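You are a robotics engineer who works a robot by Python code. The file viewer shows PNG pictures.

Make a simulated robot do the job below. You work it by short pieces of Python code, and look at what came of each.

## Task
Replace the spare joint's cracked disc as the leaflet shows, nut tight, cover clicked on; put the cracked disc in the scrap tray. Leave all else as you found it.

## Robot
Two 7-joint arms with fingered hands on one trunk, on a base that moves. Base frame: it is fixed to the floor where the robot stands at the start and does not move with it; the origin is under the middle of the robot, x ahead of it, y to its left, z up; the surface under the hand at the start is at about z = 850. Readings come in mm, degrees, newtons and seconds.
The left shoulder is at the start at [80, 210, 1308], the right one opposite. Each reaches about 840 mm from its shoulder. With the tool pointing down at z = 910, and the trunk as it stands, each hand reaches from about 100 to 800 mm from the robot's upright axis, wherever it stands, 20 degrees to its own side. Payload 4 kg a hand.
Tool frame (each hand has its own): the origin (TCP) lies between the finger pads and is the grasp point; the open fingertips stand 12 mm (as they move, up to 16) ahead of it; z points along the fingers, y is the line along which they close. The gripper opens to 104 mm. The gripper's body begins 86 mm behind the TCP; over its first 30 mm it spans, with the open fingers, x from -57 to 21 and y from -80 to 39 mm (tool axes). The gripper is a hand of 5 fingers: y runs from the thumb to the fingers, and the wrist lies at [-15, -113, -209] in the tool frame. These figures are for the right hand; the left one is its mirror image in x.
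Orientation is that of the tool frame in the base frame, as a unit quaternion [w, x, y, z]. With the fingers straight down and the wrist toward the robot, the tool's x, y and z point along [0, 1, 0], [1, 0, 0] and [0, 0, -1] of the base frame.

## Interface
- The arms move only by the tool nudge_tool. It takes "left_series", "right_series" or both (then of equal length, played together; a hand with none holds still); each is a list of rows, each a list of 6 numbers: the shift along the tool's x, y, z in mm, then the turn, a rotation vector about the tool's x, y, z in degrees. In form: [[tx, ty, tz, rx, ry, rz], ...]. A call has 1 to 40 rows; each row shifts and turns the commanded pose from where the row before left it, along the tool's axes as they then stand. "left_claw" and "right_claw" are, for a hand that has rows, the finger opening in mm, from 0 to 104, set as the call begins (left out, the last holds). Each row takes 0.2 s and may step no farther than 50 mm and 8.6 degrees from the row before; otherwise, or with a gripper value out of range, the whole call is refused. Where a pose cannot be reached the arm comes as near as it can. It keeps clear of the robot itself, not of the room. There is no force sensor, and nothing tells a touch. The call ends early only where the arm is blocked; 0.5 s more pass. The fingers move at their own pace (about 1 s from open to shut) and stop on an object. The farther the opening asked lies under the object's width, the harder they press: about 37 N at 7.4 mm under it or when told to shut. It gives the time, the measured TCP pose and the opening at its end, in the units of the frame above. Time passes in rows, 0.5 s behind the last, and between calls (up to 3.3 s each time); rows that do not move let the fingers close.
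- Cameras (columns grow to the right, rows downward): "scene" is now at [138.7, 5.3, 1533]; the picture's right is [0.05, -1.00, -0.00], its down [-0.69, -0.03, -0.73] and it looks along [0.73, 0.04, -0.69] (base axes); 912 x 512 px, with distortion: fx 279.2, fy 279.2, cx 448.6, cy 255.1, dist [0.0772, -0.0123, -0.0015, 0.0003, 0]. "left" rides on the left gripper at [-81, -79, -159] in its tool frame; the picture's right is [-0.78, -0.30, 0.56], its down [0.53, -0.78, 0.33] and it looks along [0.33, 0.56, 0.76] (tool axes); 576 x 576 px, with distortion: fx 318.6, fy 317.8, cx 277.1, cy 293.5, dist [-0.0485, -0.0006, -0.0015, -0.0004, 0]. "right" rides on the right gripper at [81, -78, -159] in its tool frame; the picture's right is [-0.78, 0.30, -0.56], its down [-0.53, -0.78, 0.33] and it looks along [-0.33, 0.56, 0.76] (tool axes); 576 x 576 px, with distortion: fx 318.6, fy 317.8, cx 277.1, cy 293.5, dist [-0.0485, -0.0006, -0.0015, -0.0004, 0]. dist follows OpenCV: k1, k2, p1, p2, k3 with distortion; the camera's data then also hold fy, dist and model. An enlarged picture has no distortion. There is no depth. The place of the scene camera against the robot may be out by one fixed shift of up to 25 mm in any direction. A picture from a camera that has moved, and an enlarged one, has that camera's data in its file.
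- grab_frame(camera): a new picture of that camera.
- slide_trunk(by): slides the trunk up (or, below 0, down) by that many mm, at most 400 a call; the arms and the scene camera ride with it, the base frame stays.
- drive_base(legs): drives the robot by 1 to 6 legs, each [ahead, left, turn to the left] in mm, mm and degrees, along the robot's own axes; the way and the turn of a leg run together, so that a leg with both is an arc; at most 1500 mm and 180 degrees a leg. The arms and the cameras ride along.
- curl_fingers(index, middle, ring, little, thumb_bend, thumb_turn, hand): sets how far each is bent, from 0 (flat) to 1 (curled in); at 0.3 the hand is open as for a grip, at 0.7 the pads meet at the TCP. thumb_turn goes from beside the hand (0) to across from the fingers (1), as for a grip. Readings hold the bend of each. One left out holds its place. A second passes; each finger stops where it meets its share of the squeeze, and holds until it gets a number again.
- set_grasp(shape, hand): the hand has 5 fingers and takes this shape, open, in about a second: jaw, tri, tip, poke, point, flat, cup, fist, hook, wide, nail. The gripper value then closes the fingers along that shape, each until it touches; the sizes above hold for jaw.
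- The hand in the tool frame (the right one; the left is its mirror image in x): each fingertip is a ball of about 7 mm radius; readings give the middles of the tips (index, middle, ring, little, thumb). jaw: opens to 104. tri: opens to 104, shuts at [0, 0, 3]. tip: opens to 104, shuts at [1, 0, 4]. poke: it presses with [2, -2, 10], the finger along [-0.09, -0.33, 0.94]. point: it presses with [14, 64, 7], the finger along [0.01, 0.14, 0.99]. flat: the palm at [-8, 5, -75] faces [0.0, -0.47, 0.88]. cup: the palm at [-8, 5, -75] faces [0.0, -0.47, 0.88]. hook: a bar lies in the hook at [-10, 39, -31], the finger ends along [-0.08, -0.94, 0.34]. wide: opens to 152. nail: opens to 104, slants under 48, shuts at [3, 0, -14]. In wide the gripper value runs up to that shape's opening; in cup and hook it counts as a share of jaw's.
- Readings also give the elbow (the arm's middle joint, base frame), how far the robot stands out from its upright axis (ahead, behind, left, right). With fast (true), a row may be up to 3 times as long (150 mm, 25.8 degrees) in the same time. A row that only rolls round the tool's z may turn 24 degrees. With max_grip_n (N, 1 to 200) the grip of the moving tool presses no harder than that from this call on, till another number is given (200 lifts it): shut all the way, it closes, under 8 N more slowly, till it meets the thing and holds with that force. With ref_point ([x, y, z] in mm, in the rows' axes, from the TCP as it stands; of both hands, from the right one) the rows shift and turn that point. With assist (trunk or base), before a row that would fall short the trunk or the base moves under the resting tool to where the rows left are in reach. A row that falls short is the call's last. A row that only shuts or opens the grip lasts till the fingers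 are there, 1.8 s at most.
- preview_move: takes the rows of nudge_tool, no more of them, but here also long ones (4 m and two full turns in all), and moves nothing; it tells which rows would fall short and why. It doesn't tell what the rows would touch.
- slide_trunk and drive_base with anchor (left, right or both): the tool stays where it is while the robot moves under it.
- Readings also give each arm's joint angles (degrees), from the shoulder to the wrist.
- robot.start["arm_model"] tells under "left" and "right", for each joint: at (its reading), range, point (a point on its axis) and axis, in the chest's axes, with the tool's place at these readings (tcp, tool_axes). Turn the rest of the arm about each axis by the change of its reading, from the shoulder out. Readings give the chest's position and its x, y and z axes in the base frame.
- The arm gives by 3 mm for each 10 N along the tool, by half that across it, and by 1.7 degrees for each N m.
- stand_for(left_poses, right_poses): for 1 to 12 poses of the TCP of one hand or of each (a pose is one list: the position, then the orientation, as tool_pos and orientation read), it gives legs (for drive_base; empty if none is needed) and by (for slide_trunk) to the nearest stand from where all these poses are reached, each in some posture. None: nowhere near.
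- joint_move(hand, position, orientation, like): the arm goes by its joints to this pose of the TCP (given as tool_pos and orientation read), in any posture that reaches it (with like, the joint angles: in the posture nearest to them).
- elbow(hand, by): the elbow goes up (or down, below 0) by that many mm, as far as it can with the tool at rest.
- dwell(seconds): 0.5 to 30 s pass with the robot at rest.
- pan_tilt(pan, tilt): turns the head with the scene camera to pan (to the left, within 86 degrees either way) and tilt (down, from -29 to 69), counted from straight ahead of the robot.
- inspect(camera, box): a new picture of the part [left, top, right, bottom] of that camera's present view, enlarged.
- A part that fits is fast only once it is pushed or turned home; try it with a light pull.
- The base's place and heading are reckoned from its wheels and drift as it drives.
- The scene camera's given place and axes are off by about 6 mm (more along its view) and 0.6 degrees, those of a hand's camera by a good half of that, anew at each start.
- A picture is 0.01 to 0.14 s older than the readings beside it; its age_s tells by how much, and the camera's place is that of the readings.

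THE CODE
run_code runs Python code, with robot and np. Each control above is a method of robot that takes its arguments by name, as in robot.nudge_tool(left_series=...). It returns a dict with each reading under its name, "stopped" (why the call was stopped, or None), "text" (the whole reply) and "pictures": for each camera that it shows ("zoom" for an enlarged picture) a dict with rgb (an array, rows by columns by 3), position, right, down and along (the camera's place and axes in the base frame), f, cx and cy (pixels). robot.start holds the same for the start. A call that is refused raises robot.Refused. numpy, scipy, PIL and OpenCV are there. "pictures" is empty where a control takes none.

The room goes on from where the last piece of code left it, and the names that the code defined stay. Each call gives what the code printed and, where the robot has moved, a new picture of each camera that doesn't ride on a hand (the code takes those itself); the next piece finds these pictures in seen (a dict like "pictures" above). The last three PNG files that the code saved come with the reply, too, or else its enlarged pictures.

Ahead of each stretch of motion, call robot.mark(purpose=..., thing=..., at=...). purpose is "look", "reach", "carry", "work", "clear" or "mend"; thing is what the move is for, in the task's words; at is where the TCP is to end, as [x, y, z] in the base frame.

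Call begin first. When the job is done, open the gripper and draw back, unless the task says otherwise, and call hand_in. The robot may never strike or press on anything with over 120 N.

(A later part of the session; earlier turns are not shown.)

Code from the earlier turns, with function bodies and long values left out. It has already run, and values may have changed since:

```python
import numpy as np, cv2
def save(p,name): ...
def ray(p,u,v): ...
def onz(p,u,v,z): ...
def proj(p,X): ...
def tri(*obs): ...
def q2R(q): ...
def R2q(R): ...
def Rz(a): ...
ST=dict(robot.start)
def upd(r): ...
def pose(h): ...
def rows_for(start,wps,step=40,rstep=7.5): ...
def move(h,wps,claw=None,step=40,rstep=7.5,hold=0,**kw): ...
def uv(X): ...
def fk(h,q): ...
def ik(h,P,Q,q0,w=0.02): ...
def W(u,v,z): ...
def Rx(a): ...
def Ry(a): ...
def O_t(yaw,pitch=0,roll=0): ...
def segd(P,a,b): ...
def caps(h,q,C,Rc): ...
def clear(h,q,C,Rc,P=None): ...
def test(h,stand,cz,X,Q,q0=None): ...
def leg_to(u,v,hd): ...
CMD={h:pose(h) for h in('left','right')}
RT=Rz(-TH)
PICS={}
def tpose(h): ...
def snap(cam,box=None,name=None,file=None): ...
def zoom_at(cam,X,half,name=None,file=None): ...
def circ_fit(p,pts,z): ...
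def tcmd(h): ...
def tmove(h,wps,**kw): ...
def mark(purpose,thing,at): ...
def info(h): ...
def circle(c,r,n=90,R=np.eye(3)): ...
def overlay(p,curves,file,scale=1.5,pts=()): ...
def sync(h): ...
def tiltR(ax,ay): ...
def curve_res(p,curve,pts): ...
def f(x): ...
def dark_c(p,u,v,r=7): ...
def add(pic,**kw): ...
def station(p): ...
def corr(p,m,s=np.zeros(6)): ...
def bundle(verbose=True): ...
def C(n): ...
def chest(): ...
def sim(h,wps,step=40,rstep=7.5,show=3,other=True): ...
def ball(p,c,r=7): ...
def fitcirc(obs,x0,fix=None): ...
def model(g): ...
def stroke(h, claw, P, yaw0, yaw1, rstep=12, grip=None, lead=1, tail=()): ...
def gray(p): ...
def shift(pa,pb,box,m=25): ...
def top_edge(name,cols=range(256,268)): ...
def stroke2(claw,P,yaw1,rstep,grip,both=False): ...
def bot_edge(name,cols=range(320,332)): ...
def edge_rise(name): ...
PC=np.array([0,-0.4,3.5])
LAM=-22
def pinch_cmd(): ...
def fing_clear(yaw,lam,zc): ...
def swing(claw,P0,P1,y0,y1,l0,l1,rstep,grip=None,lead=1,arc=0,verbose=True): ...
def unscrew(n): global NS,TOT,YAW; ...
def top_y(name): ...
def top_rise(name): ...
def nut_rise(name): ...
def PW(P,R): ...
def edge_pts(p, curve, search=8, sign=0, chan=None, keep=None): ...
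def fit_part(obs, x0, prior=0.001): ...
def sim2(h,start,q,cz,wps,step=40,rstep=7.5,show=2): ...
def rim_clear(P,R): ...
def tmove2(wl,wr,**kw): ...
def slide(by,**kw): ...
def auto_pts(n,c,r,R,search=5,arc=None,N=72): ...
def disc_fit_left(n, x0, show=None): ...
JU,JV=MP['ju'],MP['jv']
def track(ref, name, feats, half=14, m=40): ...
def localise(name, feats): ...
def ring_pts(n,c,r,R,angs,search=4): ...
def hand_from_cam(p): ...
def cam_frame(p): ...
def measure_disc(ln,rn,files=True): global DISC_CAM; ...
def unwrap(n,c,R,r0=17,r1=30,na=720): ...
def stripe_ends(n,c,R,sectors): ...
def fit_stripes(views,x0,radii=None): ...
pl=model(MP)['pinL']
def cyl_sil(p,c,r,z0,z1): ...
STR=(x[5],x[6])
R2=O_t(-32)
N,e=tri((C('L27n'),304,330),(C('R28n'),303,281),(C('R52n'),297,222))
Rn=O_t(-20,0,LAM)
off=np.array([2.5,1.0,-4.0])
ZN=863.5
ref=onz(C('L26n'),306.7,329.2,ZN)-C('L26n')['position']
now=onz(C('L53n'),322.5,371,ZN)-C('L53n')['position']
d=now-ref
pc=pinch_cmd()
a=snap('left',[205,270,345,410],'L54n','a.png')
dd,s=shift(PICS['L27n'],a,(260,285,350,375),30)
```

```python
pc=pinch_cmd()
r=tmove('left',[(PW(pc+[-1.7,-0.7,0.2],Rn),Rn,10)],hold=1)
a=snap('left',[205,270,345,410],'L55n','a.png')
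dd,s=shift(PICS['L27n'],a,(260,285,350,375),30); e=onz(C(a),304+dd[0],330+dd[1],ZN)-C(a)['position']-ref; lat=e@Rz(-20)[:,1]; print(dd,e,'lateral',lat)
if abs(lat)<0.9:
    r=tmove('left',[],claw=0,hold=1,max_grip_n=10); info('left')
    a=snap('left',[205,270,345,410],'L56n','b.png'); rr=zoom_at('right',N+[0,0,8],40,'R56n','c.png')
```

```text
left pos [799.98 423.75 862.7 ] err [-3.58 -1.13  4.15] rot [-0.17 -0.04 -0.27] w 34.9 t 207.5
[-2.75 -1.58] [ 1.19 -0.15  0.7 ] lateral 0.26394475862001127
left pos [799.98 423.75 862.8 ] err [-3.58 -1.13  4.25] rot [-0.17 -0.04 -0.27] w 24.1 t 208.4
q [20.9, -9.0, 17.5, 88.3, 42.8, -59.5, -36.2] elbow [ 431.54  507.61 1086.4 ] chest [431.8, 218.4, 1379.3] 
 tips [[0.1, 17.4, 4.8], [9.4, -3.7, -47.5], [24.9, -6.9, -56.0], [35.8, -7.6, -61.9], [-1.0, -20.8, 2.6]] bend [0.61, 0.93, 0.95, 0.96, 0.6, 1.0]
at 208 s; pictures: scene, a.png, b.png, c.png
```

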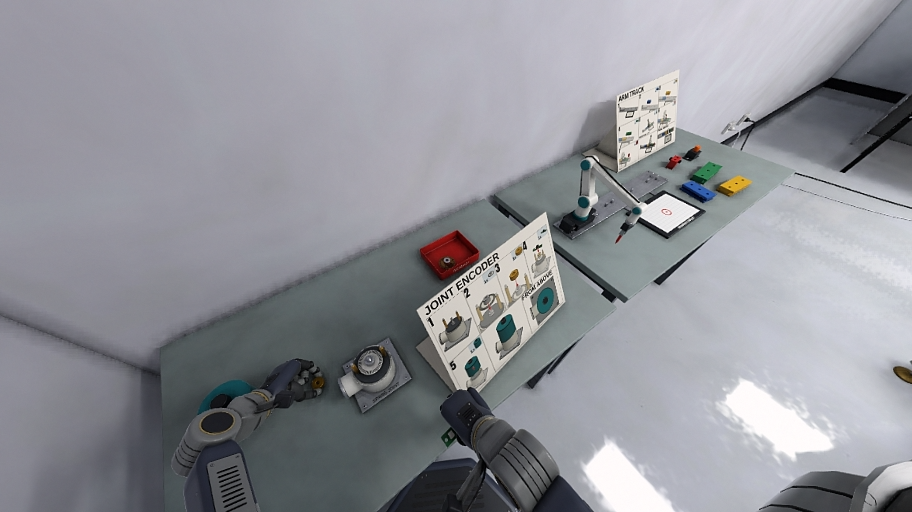

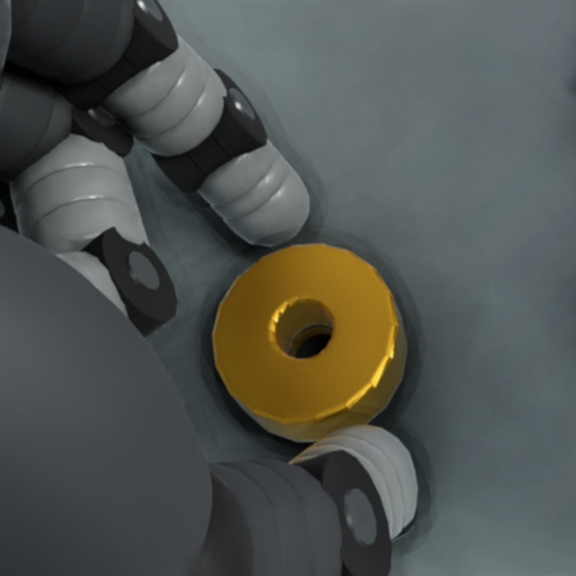

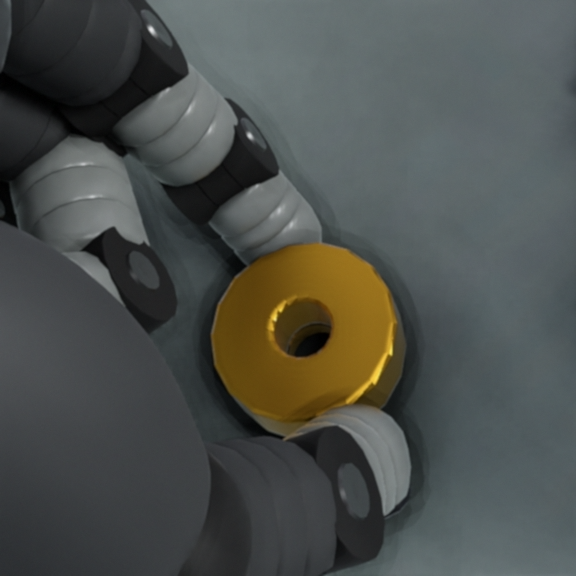

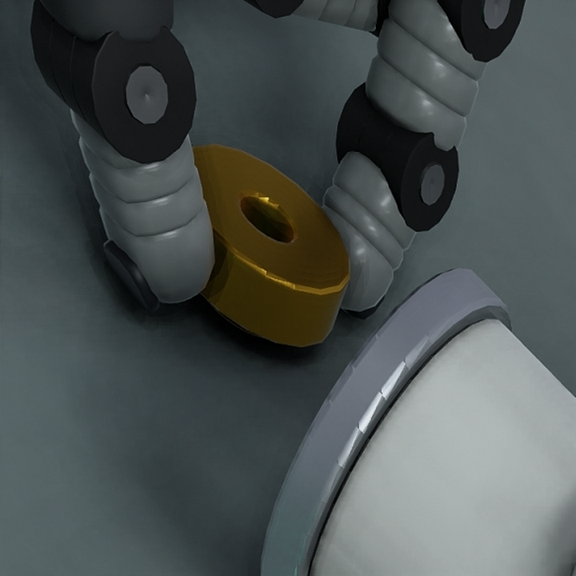

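```python
mark('carry','nut',(JU,JV,964))
pc=pinch_cmd(); R38=O_t(38,0,LAM); OFF=np.array([4,2,-4.])
r=tmove('left',[(PW(pc+[0,0,2],Rn),Rn,1),(PW(pc+[0,0,18],Rn),Rn,8),(PW((802,424,925),O_t(-12,0,LAM)),O_t(-12,0,LAM),26),(PW((778,375,985),O_t(10,0,LAM)),O_t(10,0,LAM),26),(PW((750,315,992),O_t(32,0,LAM)),O_t(32,0,LAM),24),(PW(np.array([JU,JV,988])+OFF,R38),R38,14),(PW(np.array([JU,JV,975])+OFF,R38),R38,8)],rstep=8.3,hold=1); info('left')
a=snap('left',[205,270,400,465],'L57n','a.png'); c=snap('right',[255,0,351,96],'R57n','b.png')
```

```text
left pos [737.69 297.77 978.9 ] err [-4.92 -3.11  4.65] rot [-0.08  0.18 -0.46] w 20.6 t 212.5
q [25.7, -15.4, -49.4, 111.3, -48.7, -80.0, 95.3] elbow [ 402.17  525.02 1094.8 ] chest [431.5, 218.0, 1378.9] 
 tips [[0.1, 17.4, 4.8], [8.6, -3.2, -56.5], [24.4, -3.9, -64.6], [36.0, -6.9, -69.3], [0.6, -19.5, 3.5]] bend [0.61, 0.99, 1.0, 1.0, 0.61, 1.0]
at 212 s; pictures: scene, a.png, b.png
```

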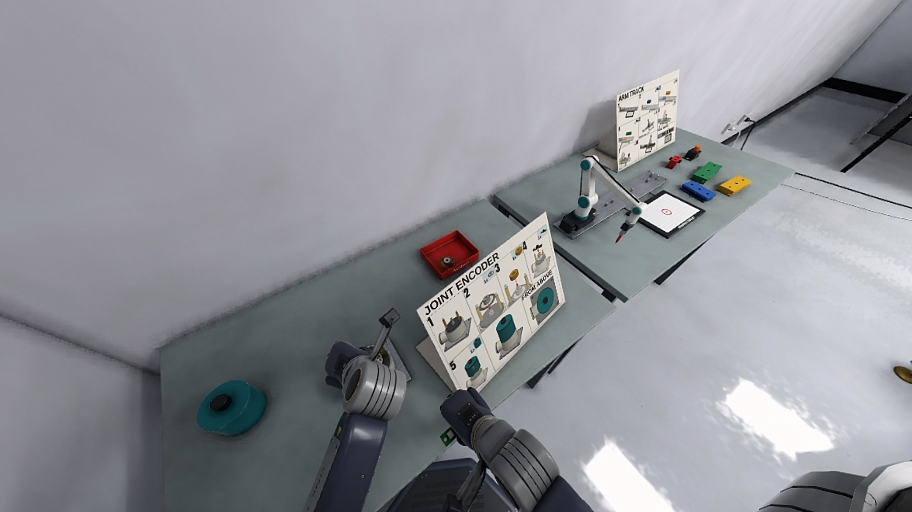

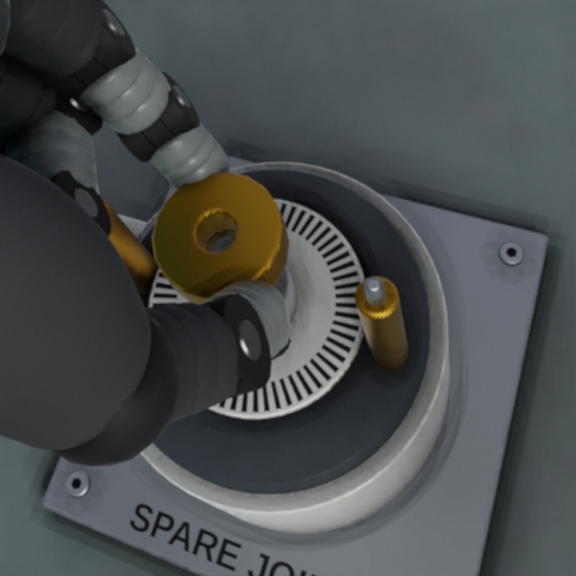

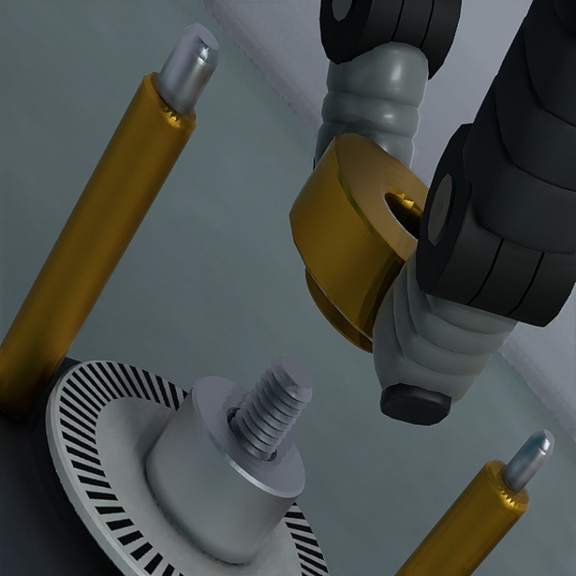

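```python
a=snap('left',[240,300,345,405],'L57z')
localise('L57n',dict(pinR=(374,285),sBR=dark_c(PICS['L57n'],511,253,7),sFL=dark_c(PICS['L57n'],77,484,7)))
localise('R57n',dict(pinL=(202,35),pinR=(547,436),shaft=(293,373)))
def nut_curves(x):
    R=tiltR(x[3],x[4]); c=x[:3]
    return [circle(c,13.7,90,R),circle(c,4.4,90,R),circle(c-10*R[:,2],13.9,90,R),circle(c-13*R[:,2],10,90,R)]
def nut_fit(ln,rn,x,its=(8,4,3)):
    for se in its:
        R=tiltR(x[3],x[4]); c=x[:3]
        obs=[(ln,0,4.4,ring_pts(ln,c,4.4,R,range(0,360,20),min(se,4))),(ln,-0.3,13.9,ring_pts(ln,c-0.3*R[:,2],13.9,R,list(range(-40,15,8))+list(range(70,150,8)),se)),
             (rn,-0.3,13.9,ring_pts(rn,c-0.3*R[:,2],13.9,R,list(range(20,90,10)),se)),
             (rn,-10,13.9,ring_pts(rn,c-10*R[:,2],13.9,R,list(range(110,165,8)),se)),(rn,-13,10,ring_pts(rn,c-13*R[:,2],10,R,list(range(130,190,10)),se))]
        obs=[o_ for o_ in obs if len(o_[3])]; x,e=fit_part(obs,x)
    print('nut',x,e,[len(o_[3]) for o_ in obs]); return x
c0,e=tri((C('L57n'),215,230),(C('R57n'),408,217)); print(c0,e)
x=nut_fit('L57z','R57n',np.r_[c0,0,0])
print('boss bottom - axis',x[:3]-13*tiltR(x[3],x[4])[:,2]-[JU,JV,0])
for n,fn in(('L57z','a.png'),('R57n','b.png')): overlay(C(n),nut_curves(x)+[circle((JU,JV,955.5),3)],fn)
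```

```text
L57n loc ['pinR', 'sBR', 'sFL'] [-0.62  0.35 -0.18] 0.6
R57n loc ['pinL', 'pinR', 'shaft'] [ 0.36 -0.19 -0.04] 1.4
[739.64 297.05 980.06] [0.29, 0.29]
nut [739.01 296.72 980.73  -2.16   1.52] 1.07 [18, 17, 6, 7, 4]
boss bottom - axis [ -0.43  -1.37 967.75]
at 212 s; pictures: a.png, b.png
```

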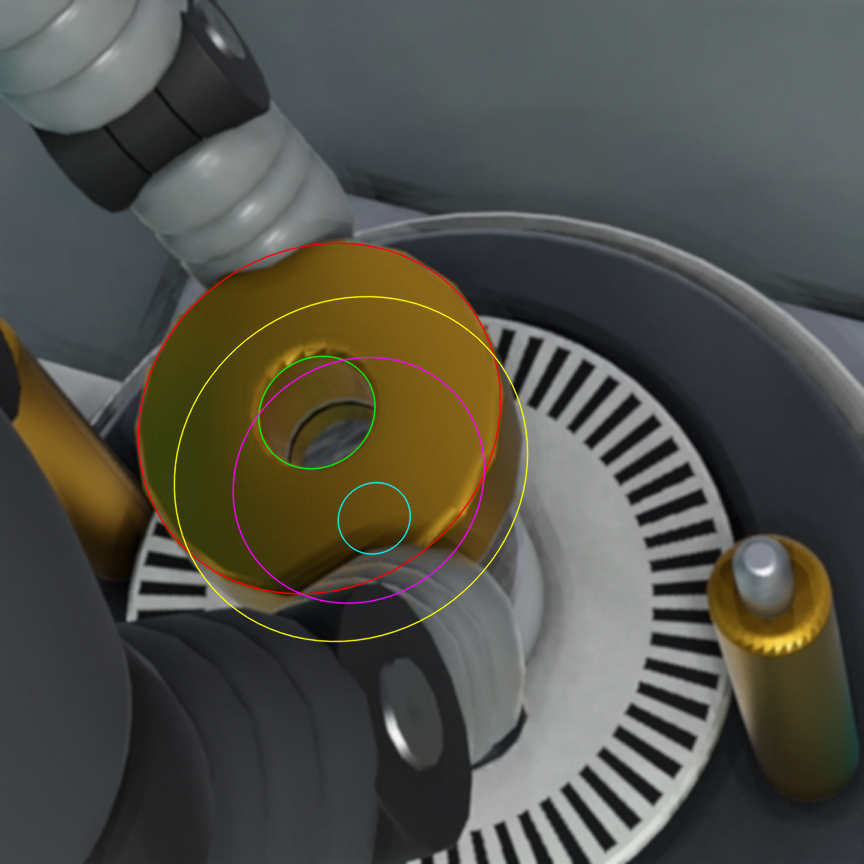

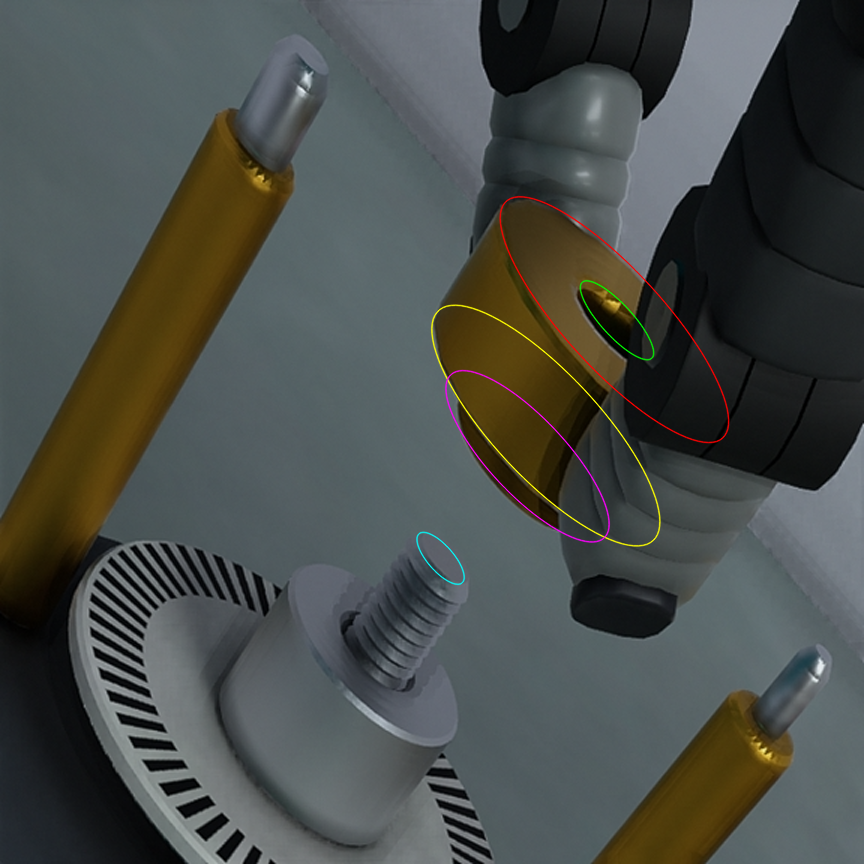

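```python
def nut_curves(x):
    R=tiltR(x[3],x[4]); c=x[:3]
    return [circle(c-0.4*R[:,2],13.9,90,R),circle(c,4.6,90,R),circle(c-9.7*R[:,2],13.9,90,R),circle(c-13.8*R[:,2],9,90,R)]
def nut_fit(ln,rn,x,its=(8,4,3),tp=1e-3):
    for se in its:
        R=tiltR(x[3],x[4]); c=x[:3]; n=R[:,2]
        obs=[(ln,-0.4,13.9,ring_pts(ln,c-0.4*n,13.9,R,list(range(-35,20,6))+list(range(66,160,6)),se)),(ln,-9.7,13.9,ring_pts(ln,c-9.7*n,13.9,R,list(range(-100,-62,6)),se)),
             (rn,-0.4,13.9,ring_pts(rn,c-0.4*n,13.9,R,list(range(10,90,8)),se)),
             (rn,-9.7,13.9,ring_pts(rn,c-9.7*n,13.9,R,list(range(104,145,6)),se)),(rn,-13.8,9,ring_pts(rn,c-13.8*n,9,R,list(range(135,190,8)),se))]
        obs=[o_ for o_ in obs if len(o_[3])]; x,e=fit_part(obs,x)
    print('nut',x,e,[len(o_[3]) for o_ in obs],'boss - axis',x[:3]-14*tiltR(x[3],x[4])[:,2]-[JU,JV,0]); return x
x=nut_fit('L57z','R57n',np.r_[c0,0,0],(6,3,2.5))
for n,fn in(('L57z','a.png'),('R57n','b.png')): overlay(C(n),nut_curves(x)+[circle((JU,JV,955.5),3)],fn)
```

```text
nut [739.07 296.83 980.83  -2.67   1.23] 0.82 [23, 1, 9, 7, 6] boss - axis [ -0.33  -1.42 966.85]
at 212 s; pictures: a.png, b.png
```

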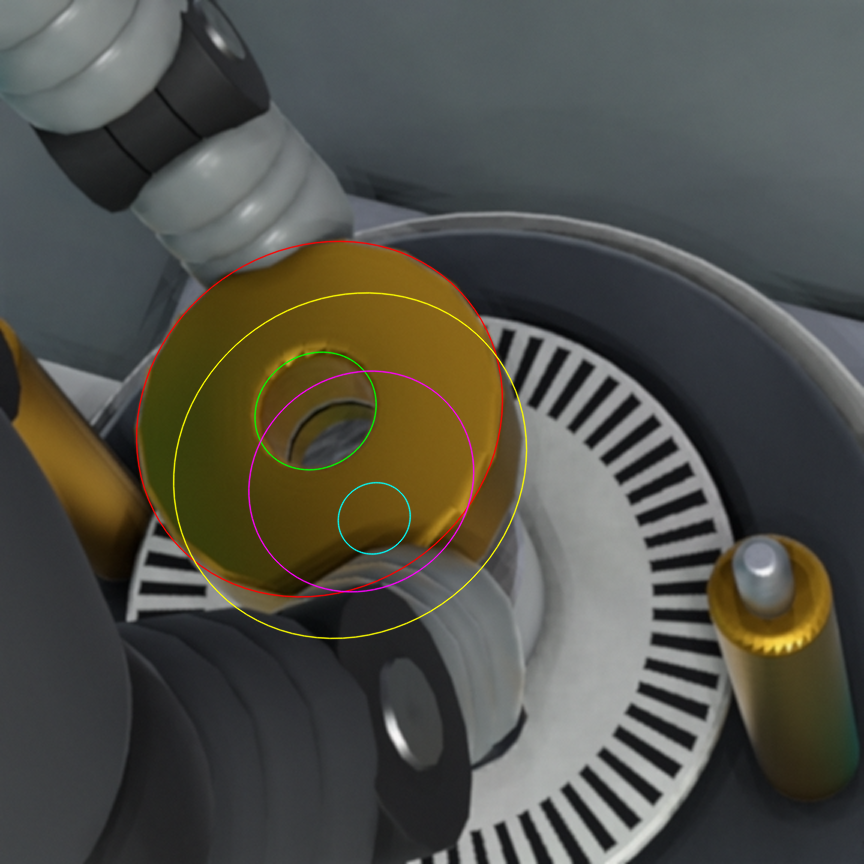

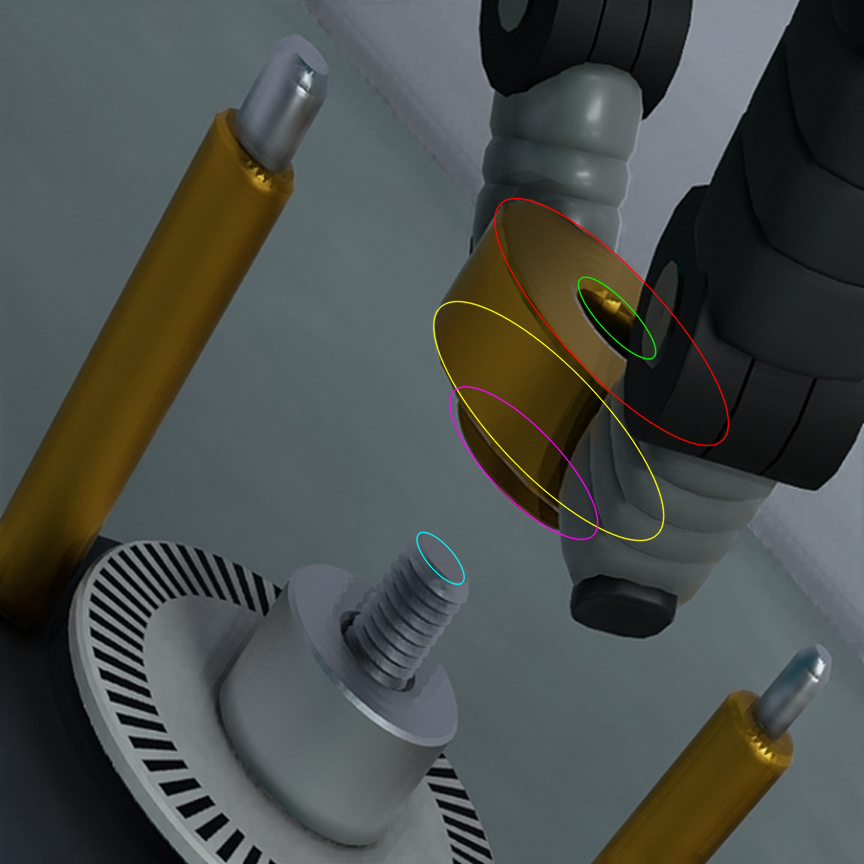

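```python
NUT_CAM=None
o,Mx=cam_frame('L57z'); NUT_CAM=Mx.T@(np.array([739.5,297.0,980.2])-o)
FL57=dict(pinR=(374,285),sBR=dark_c(PICS['L57n'],511,253,7),sFL=dark_c(PICS['L57n'],77,484,7)); FR57=dict(pinL=(202,35),pinR=(547,436))
def nut_where(tag,files=True):
    ln,rn='L%sn'%tag,'R%sn'%tag
    a=snap('left',[205,270,400,465],ln); c=snap('right',[255,0,351,96],rn)
    localise(ln,track('L57n',ln,FL57)); localise(rn,track('R57n',rn,FR57))
    dl,s1=shift(PICS['L57n'],a,(165,180,280,270),25)
    o,Mx=cam_frame(ln); pred=o+Mx@NUT_CAM; g=proj(C(rn),pred)[0]-proj(C('R57n'),[739.5,297.0,980.2])[0]
    A,B=gray(PICS['R57n']),gray(c); T=A[135:300,285:385]; X0,Y0=int(285+g[0]-15),int(135+g[1]-15)
    res=cv2.matchTemplate(B[Y0:Y0+195,X0:X0+130],T,cv2.TM_CCOEFF_NORMED); j,i=np.unravel_index(res.argmax(),res.shape); dr=np.array([X0+i-285,Y0+j-135])
    pl_=proj(C('L57n'),[739.5,297.0,980.2])[0]+dl; pr_=proj(C('R57n'),[739.5,297.0,980.2])[0]+dr
    X,e=tri((C(ln),*pl_),(C(rn),*pr_)); print('nut top - axis',X-[JU,JV,0],e,'in-hand shift',dl,'match',round(s1,2),round(float(res.max()),2))
    if files:
        for n,fn in((ln,'a.png'),(rn,'b.png')): overlay(C(n),nut_curves(np.r_[X,0,0])+[circle((JU,JV,955.5),3)],fn)
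    return X
pc=pinch_cmd()
r=tmove('left',[(PW(pc+[-0.3,0.7,-3],R38),R38,4),(PW(pc+[-0.3,0.7,-8],R38),R38,3)],hold=1)
X=nut_where('58')
```

```text
left pos [738.27 299.83 970.2 ] err [-4.04 -1.75  3.95] rot [-0.07  0.16 -0.62] w 20.6 t 213.3
L58n loc ['pinR', 'sBR', 'sFL'] [-0.28  0.16 -0.06] 0.4
R58n loc ['pinL', 'pinR'] [ 0.17 -0.14  0.04] 1.3
nut top - axis [  0.28   0.45 972.13] [0.21, 0.21] in-hand shift [-0.87 -0.71] match 0.79 0.96
at 213 s; pictures: scene, a.png, b.png
```

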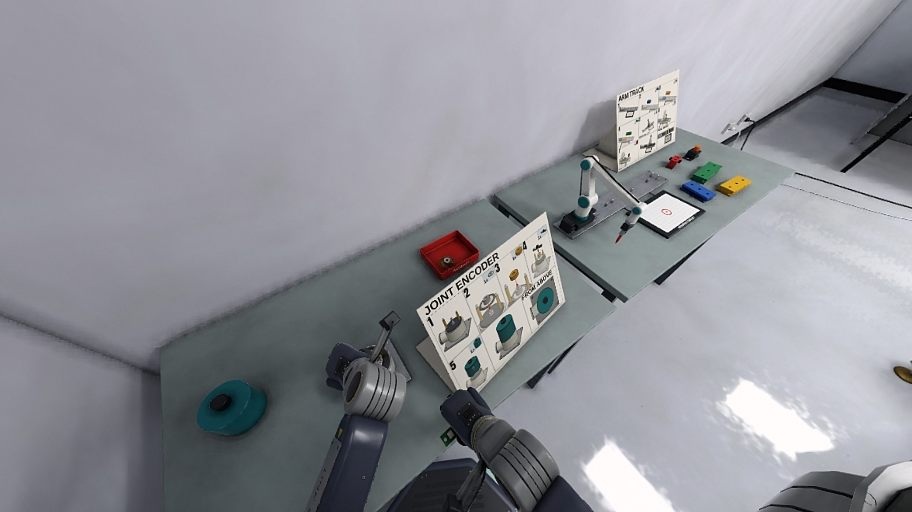

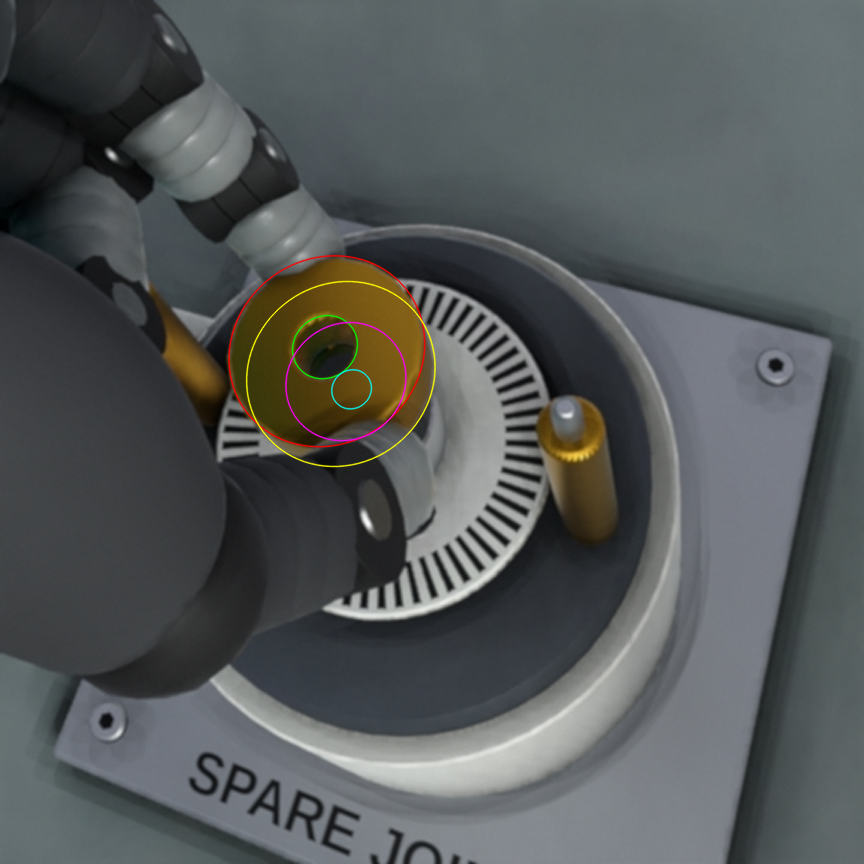

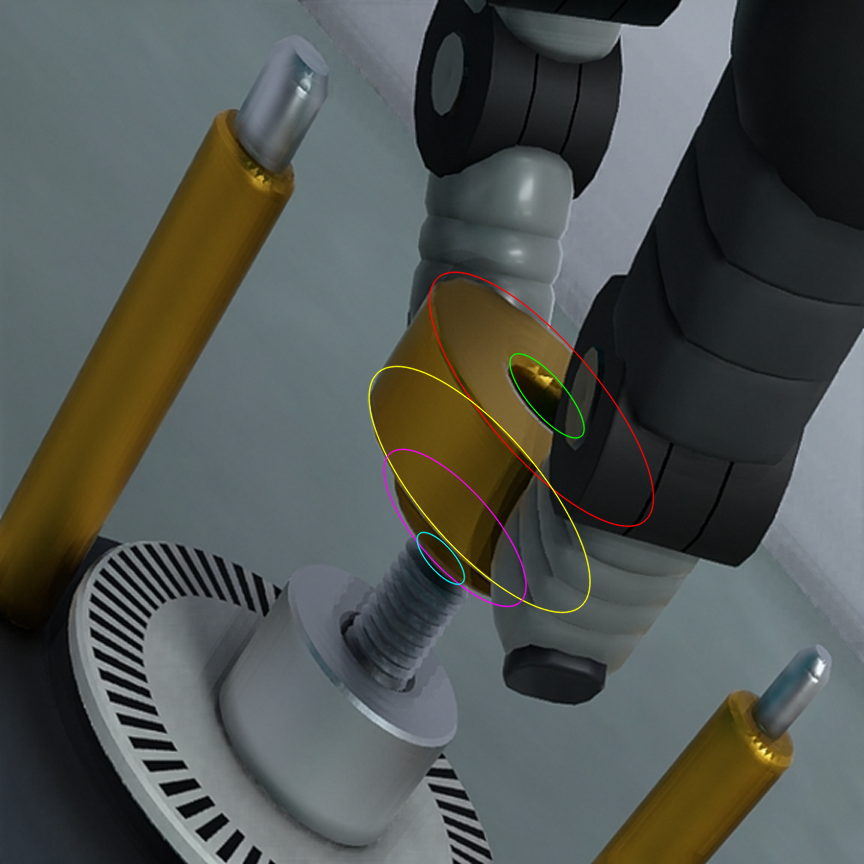

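```python
pc=pinch_cmd()
r=tmove('left',[(PW(pc+[-0.2,-0.2,-10],R38),R38,2.5)],hold=1)
X=nut_where('59')
```

```text
left pos [737.65 298.94 961.8 ] err [-4.45 -2.44  5.55] rot [-0.    0.05 -0.43] w 20.5 t 214.7
L59n loc ['pinR', 'sBR', 'sFL'] [ 0.06 -0.43  0.15] 0.5
Traceback (most recent call last):
  File "code103", line 4, in <module>
    X=nut_where('59')
  File "code102", line 8, in nut_where
    localise(ln,track('L57n',ln,FL57)); localise(rn,track('R57n',rn,FR57))
                                        ~~~~~~~~^^^^^^^^^^^^^^^^^^^^^^^^^^
  File "code84", line 22, in localise
    s=least_squares(f,np.zeros(6)); STN[station(p)]=s.x; print(name,'loc',list(feats),s.x[:3],round(float(np.abs(s.fun[:-6]).max()),1))
  File "code84", line 21, in f
    return np.r_[np.concatenate([proj(q,M[k])[0]-np.array(uv_) for k,uv_ in feats.items()])/0.8,s/([.6]*3+[.06]*3)]
                 ~~~~~~~~~~~~~~^^^^^^^^^^^^^^^^^^^^^^^^^^^^^^^^^^^^^^^^^^^^^^^^^^^^^^^^^^^^
ValueError: need at least one array to concatenate
at 215 s; pictures: scene, 420_zoom.png, 421_zoom.png
```

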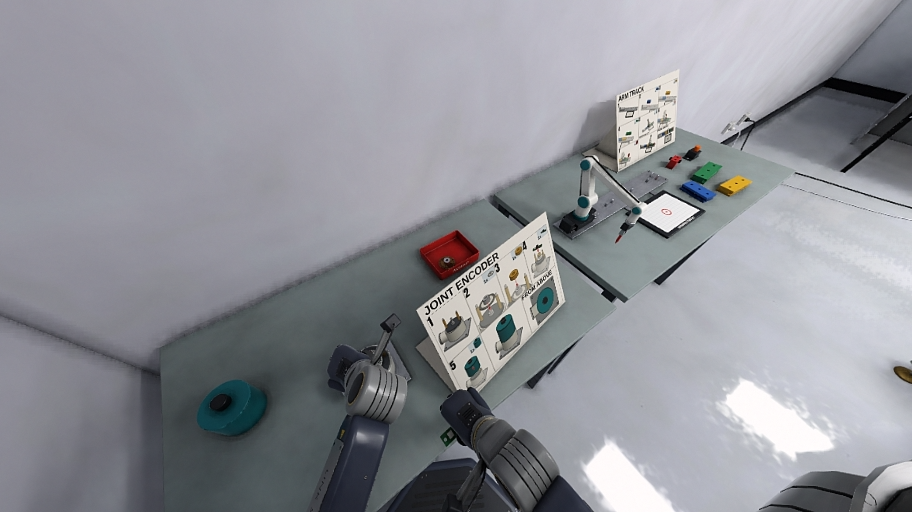

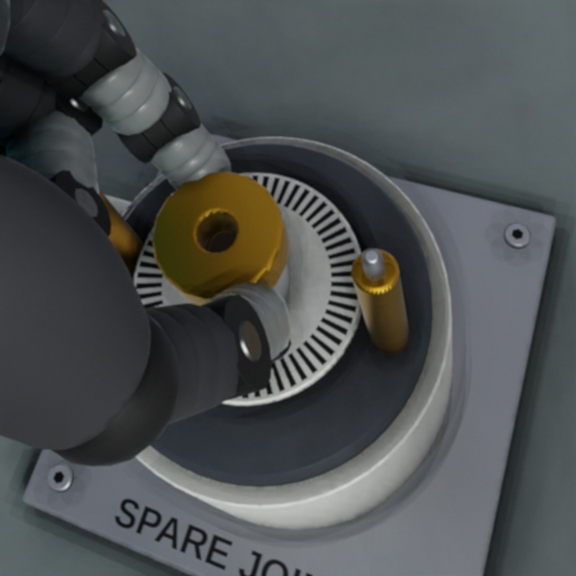

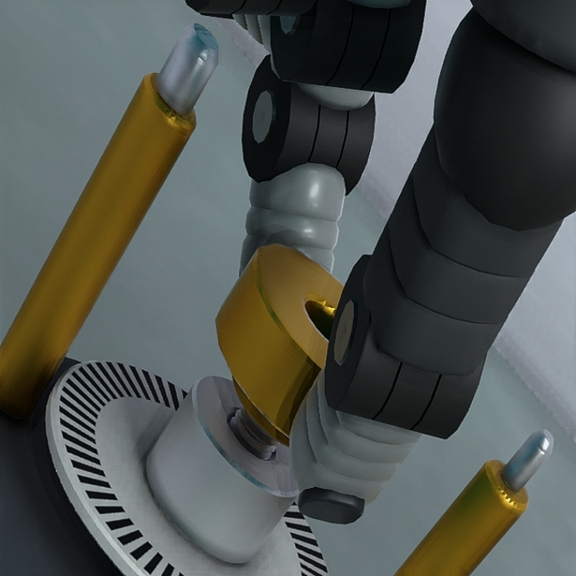

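```python
mark('work','nut',(JU,JV,958))
pc=pinch_cmd(); print(pc)
swing(0,pc,[741.6,299.6,pc[2]-1.0],38,-45,LAM,LAM,8.4,grip=12,lead=0); TIN=83
snap('right',[255,0,351,96],'R60n','a.png'); snap('left',[205,270,345,410],'L60n','b.png')
```

```text
[742.6 300.1 953. ]
pinch [737.11 296.63 958.15] err [-4.49 -2.98  6.15] rot [-0.02 -0.15 -0.34] w 21.8 [0.1, 17.4, 4.8] [-0.5, -19.4, 3.5] t 217.1
at 217 s; pictures: scene, a.png, b.png
```

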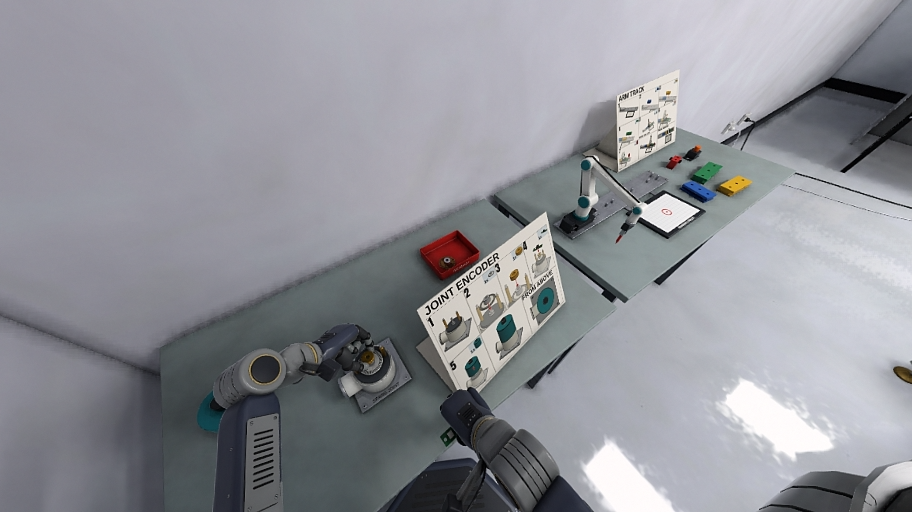

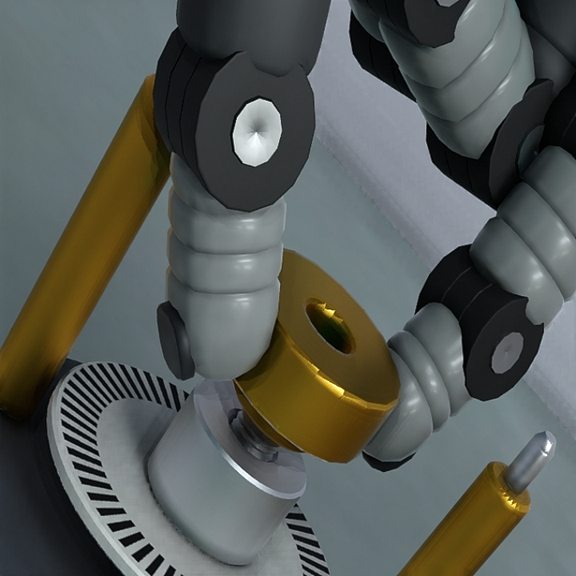

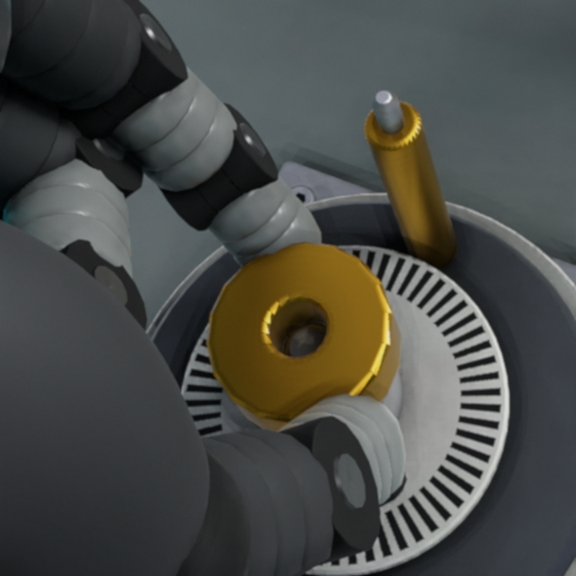

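```python
def axis_z(p,u,v):
    o,d=ray(p,u,v); t=(np.array([JU,JV])-o[:2])@d[:2]/(d[:2]@d[:2]); P=o+t*d; return P[2],float(np.linalg.norm(P[:2]-[JU,JV]))
localise('R60n',track('R57n','R60n',dict(pinR=(547,436))) or dict(pinR=(547,437)))
Z60=axis_z(C('R60n'),330.5,325); print('nut top now',Z60,'original',axis_z(C('R12j'),320,243),axis_z(C('R13j'),257,381))
ZP=(proj(C('R60n'),(JU,JV,962))-proj(C('R60n'),(JU,JV,961)))[0]
def nut_z(name):
    d,s=shift(PICS['R60n'],PICS[name],(300,292,362,360),60); d0,s0=shift(PICS['R60n'],PICS[name],(45,430,180,570),20)
    d1,s1=shift(PICS['R60n'],PICS[name],(430,440,545,560),20)
    dd=d-(d0+d1)/2; return Z60[0]+dd@ZP/(ZP@ZP),s
def cyl_pts(x0,x1,y,z,r):
    a=np.linspace(0,2*np.pi,24); return np.array([[x,y+r*np.cos(t),z+r*np.sin(t)] for x in np.linspace(x0,x1,6) for t in a])
KN=np.vstack([cyl_pts(4,17,5.2,-32.2,7),cyl_pts(4.5,16.5,17,-34,7),cyl_pts(20,33,2,-39,7),cyl_pts(20,33,14,-41,7)])
def kn_clear(yaw,lam,zc):
    R=O_t(yaw,0,lam); P=np.array([JU,JV,zc])+(KN-PC)@R.T; rr=np.linalg.norm(P[:,:2]-pl[:2],axis=1)-2.7
    return round(float(np.min(np.hypot(np.clip(rr,0,None),np.clip(P[:,2]-975.4,0,None)))),1)
for lam in (-22,-18):
    for zc in (957,954.5): print(lam,zc,[kn_clear(y,lam,zc) for y in range(-20,45,10)],fing_clear(-47,lam,zc)['thumb'])
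Cc,Rc=chest()
for yaw in (30,35,40):
    q,e=ik('left',Rc.T@(PW((JU,JV,954.5),O_t(yaw,0,-18))-Cc),Rc.T@O_t(yaw,0,-18),np.array([25,-15,-49,111,-48,-80,95.])); print(yaw,clear('left',q,Cc,Rc))
```

```text
R60n loc ['pinR'] [-0.25 -0.46 -0.66] 0.2
nut top now (np.float64(963.2664441055754), 0.21290267263282492) original (np.float64(958.6791801468303), 0.23763833358971617) (np.float64(958.4903518411604), 0.1555887654707593)
-22 957 [10.1, 6.5, 4.8, 4.6, 4.2, 3.7, 4.0] 2.6
-22 954.5 [8.3, 4.4, 2.6, 3.1, 2.5, 1.2, 1.7] 2.2
-18 957 [11.4, 8.1, 6.8, 6.8, 6.4, 5.7, 5.7] 3.7
-18 954.5 [9.6, 6.1, 4.4, 4.9, 4.7, 3.3, 3.3] 3.4
30 {'upper': 384, 'elbow': 377, 'fore': 118, 'wrist': 117, 'hand': 100, 'fing': 142, 'cam': 32}
35 {'upper': 376, 'elbow': 369, 'fore': 109, 'wrist': 109, 'hand': 94, 'fing': 141, 'cam': 27}
40 {'upper': 366, 'elbow': 360, 'fore': 100, 'wrist': 101, 'hand': 86, 'fing': 139, 'cam': 22}
at 217 s; pictures: none, as the robot has not moved
```

```python
def swing(claw,P0,P1,y0,y1,l0,l1,rstep,grip=None,lead=1,arc=0,verbose=False,pw=0.75):
    n=int(np.ceil(max(abs(y1-y0),1e-3)/rstep)); w=[]
    for i in range(1,n+1):
        t=i/n; R=O_t(y0+(y1-y0)*t,0,l0+(l1-l0)*t); P=np.array(P0)*(1-t)+np.array(P1)*t-R@PC+[0,0,arc*np.sin(np.pi*t**pw)]
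        w.append((RT.T@P,RT.T@R))
    rows,end=rows_for(CMD['left'],w,50,25); rows=[[0]*6]*lead+rows
    a=dict(left_series=rows,left_claw=claw)
    if max(np.linalg.norm(r[3:]) for r in rows)>8.5 and max(np.linalg.norm(r[3:5]) for r in rows)>1e-3: a['fast']=True
    if grip: a['max_grip_n']=grip
    r=upd(robot.nudge_tool(**a)); p,R=pose('left')
    if r['stopped']: print('STOPPED',r['stopped']); CMD['left']=(p,R)
    else: CMD['left']=end
    return r
def pinch_now(name=None):
    f=snap('left',[205,270,345,410],name); p,R=tpose('left')
    return 0.75*(f['position']-R@np.array([-81,-78.6,-159.2]))+0.25*p+R@PC
LAM2=-19; Y0,Y1=36,-46; CUR=[-45,LAM]; ZT=[Z60[0]]
E0=np.array([-4.2,-2.3,4.0]); E1=np.array([-3.8,-2.5,4.0])
def screw(n,grip=12,zstop=959.3):
    global TIN,E0
    for i in range(n):
        tg=np.array([JU,JV,ZT[-1]-4.4]); c0=tg-E0
        r=swing(33,pinch_cmd(),c0,CUR[0],Y0,CUR[1],LAM2,14,arc=3,pw=1.5); CUR[:]=[Y0,LAM2]
        if r['stopped']: return
        p=pinch_now('Lopen'); e=p-tg; E0=E0+0.45*e
        lat=e@Rz(Y0)[:,1]
        c1=tg-E1+[0,0,-0.7]
        r=swing(0,c0,c1,Y0,Y1,LAM2,LAM2,12,grip=grip); CUR[:]=[Y1,LAM2]; TIN+=Y0-Y1
        if r['stopped']: return
        p1=pinch_now('Lend'); snap('right',[255,0,351,96],'Rend'); z,s=nut_z('Rend'); ZT.append(z)
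        print(TIN,'start err',e,'lat %.1f'%lat,'end',p1-tg,'w',ST['left_width'],'nut top %.2f (%.2f) step %.2f'%(z,s,z-ZT[-2]),'t',ST['time_s'])
        if z<zstop or s<0.6 or abs(p1-tg)[:2].max()>3.2: break
        if len(ZT)>3 and ZT[-3]-ZT[-1]<0.15: print('not going down'); break
    save(PICS['Lopen'],'a.png'); save(PICS['Lend'],'b.png'); save(PICS['Rend'],'c.png')
screw(3)
```

```text
165 start err [ 1.13 -0.52  2.15] lat -1.1 end [ 0.1  -0.46 -0.28] w 21.1 nut top 963.02 (0.98) step -0.25 t 222.4
247 start err [ 1.46 -0.29 -0.58] lat -1.1 end [-0.96 -1.34 -0.61] w 23.2 nut top 962.77 (0.94) step -0.25 t 227.9
329 start err [ 1.3  -0.25  0.06] lat -1.0 end [ 0.93 -1.21  0.49] w 24.3 nut top 962.46 (0.99) step -0.31 t 233.1
at 233 s; pictures: scene, a.png, b.png, c.png
```

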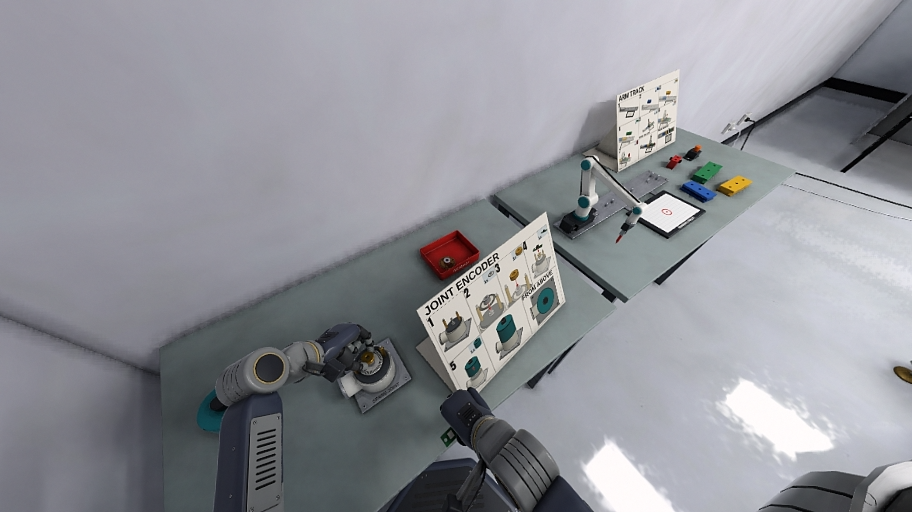

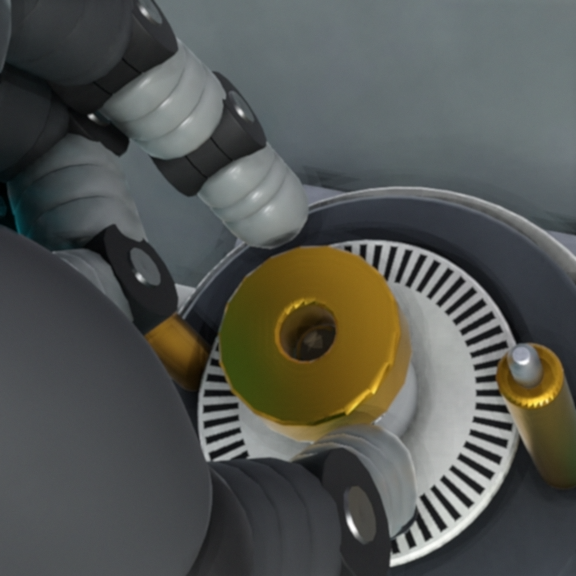

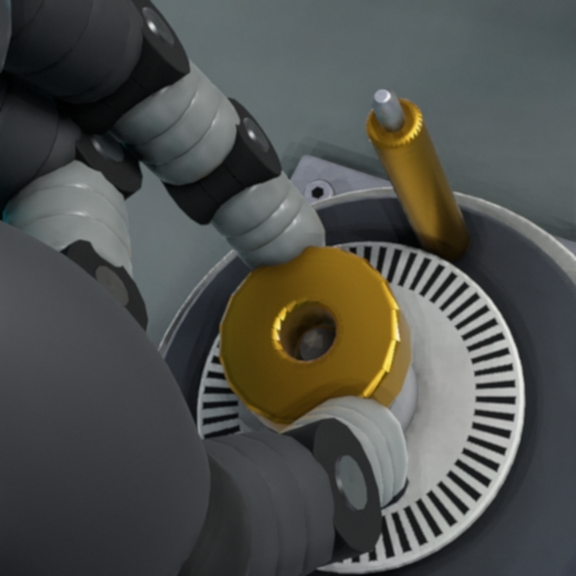

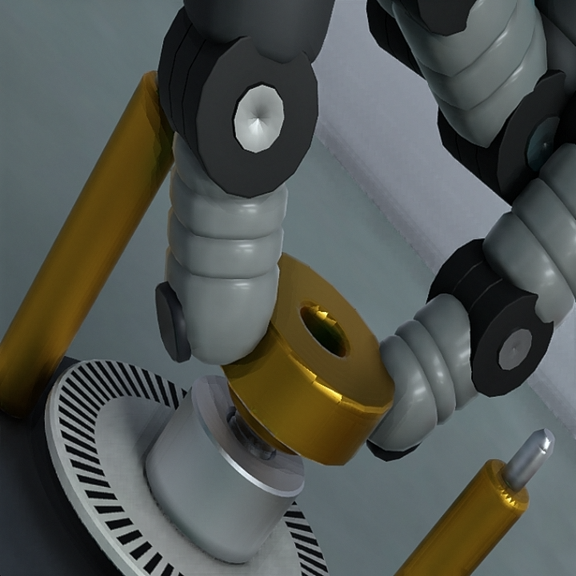

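```python
screw(7)
```

```text
411 start err [-0.92  1.9   0.19] lat 2.1 end [2.16 1.51 0.08] w 22.2 nut top 962.12 (0.99) step -0.34 t 238.4
493 start err [ 0.32 -0.62  0.05] lat -0.7 end [2.14 0.12 0.46] w 20.9 nut top 961.93 (0.96) step -0.19 t 243.2
575 start err [-0.9  -1.62 -1.15] lat -0.8 end [-0.73 -0.61 -0.38] w 22.8 nut top 961.56 (0.95) step -0.37 t 248.3
657 start err [ 0.66 -0.84  2.39] lat -1.1 end [-0.73  0.21  1.  ] w 21.7 nut top 961.30 (0.98) step -0.25 t 253.6
739 start err [-0.02  0.92  0.65] lat 0.8 end [0.93 0.89 0.24] w 22.6 nut top 960.98 (0.98) step -0.32 t 258.8
821 start err [-0.01  1.91 -0.61] lat 1.6 end [ 1.75  0.47 -0.15] w 22.0 nut top 960.75 (0.94) step -0.23 t 264.3
903 start err [ 0.99  0.33 -0.43] lat -0.3 end [ 1.07  0.8  -1.42] w 22.3 nut top 960.46 (0.96) step -0.30 t 270.1
at 270 s; pictures: scene, a.png, b.png, c.png
```

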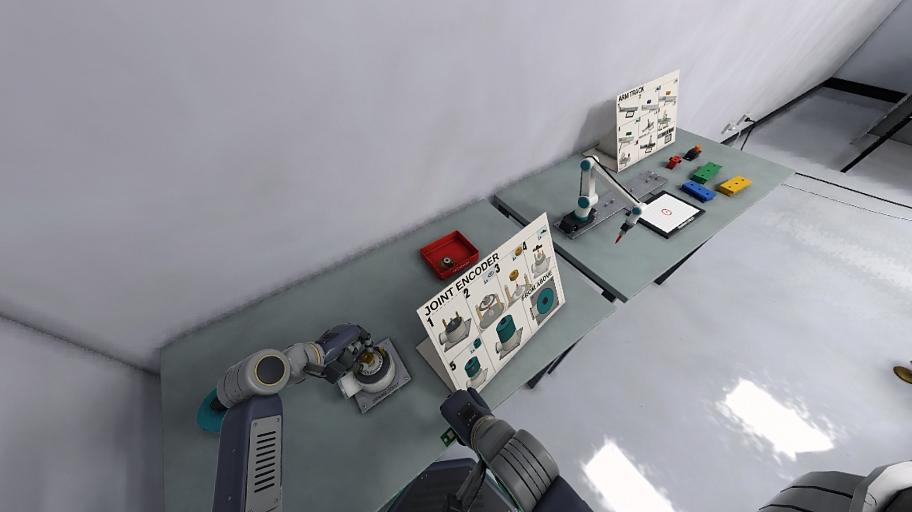

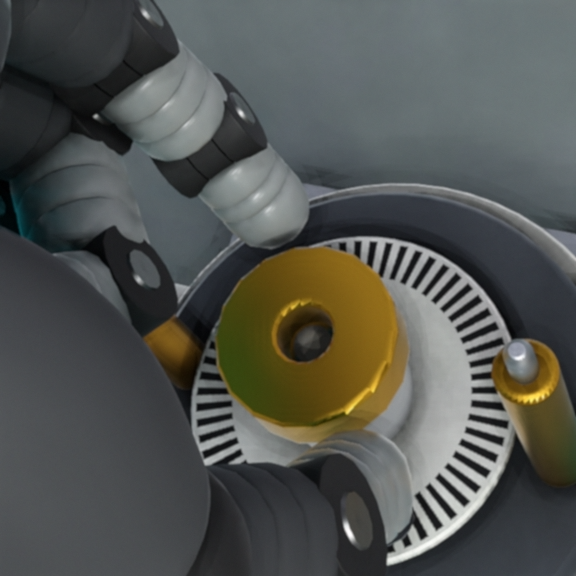

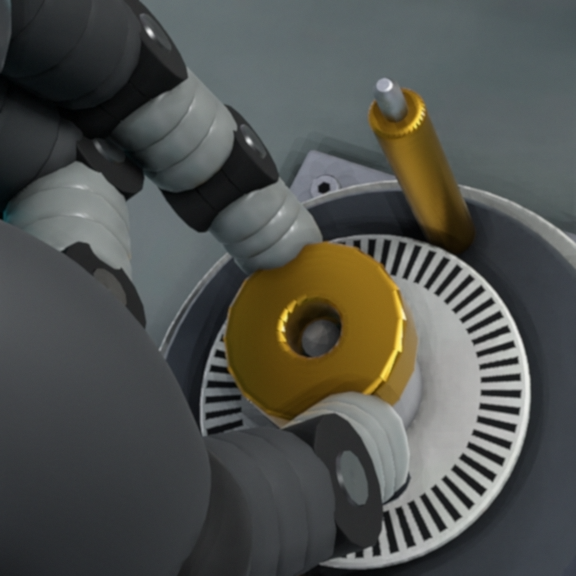

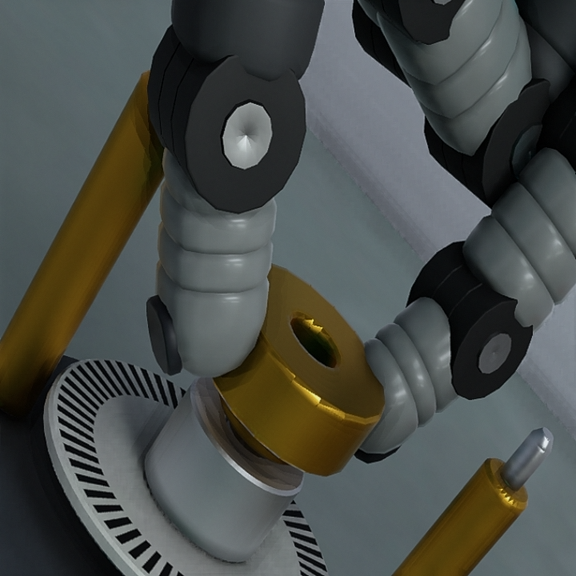

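```python
E1=E1+[0.8,0.4,0]
screw(6,zstop=958.95)
```

```text
985 start err [-0.9   0.88  0.15] lat 1.2 end [ 1.64 -0.63 -0.79] w 22.5 nut top 960.28 (0.95) step -0.18 t 274.9
1067 start err [ 0.96 -0.53 -0.86] lat -1.0 end [ 0.07 -0.47 -1.01] w 23.7 nut top 959.91 (0.93) step -0.37 t 280.2
1149 start err [ 0.76 -0.39 -0.1 ] lat -0.8 end [ 0.53 -0.22 -0.88] w 21.6 nut top 959.69 (0.99) step -0.21 t 285.3
1231 start err [ 0.9  -1.76 -0.97] lat -2.0 end [ 0.52 -0.5   0.63] w 20.3 nut top 959.41 (0.98) step -0.28 t 290.8
1313 start err [0.36 0.06 0.16] lat -0.2 end [-0.3  -0.31 -0.69] w 20.2 nut top 959.06 (0.97) step -0.35 t 296.2
1395 start err [-0.29  1.93  0.05] lat 1.7 end [3.07 0.62 0.57] w 20.4 nut top 958.84 (0.98) step -0.22 t 301.7
at 302 s; pictures: scene, a.png, b.png, c.png
```

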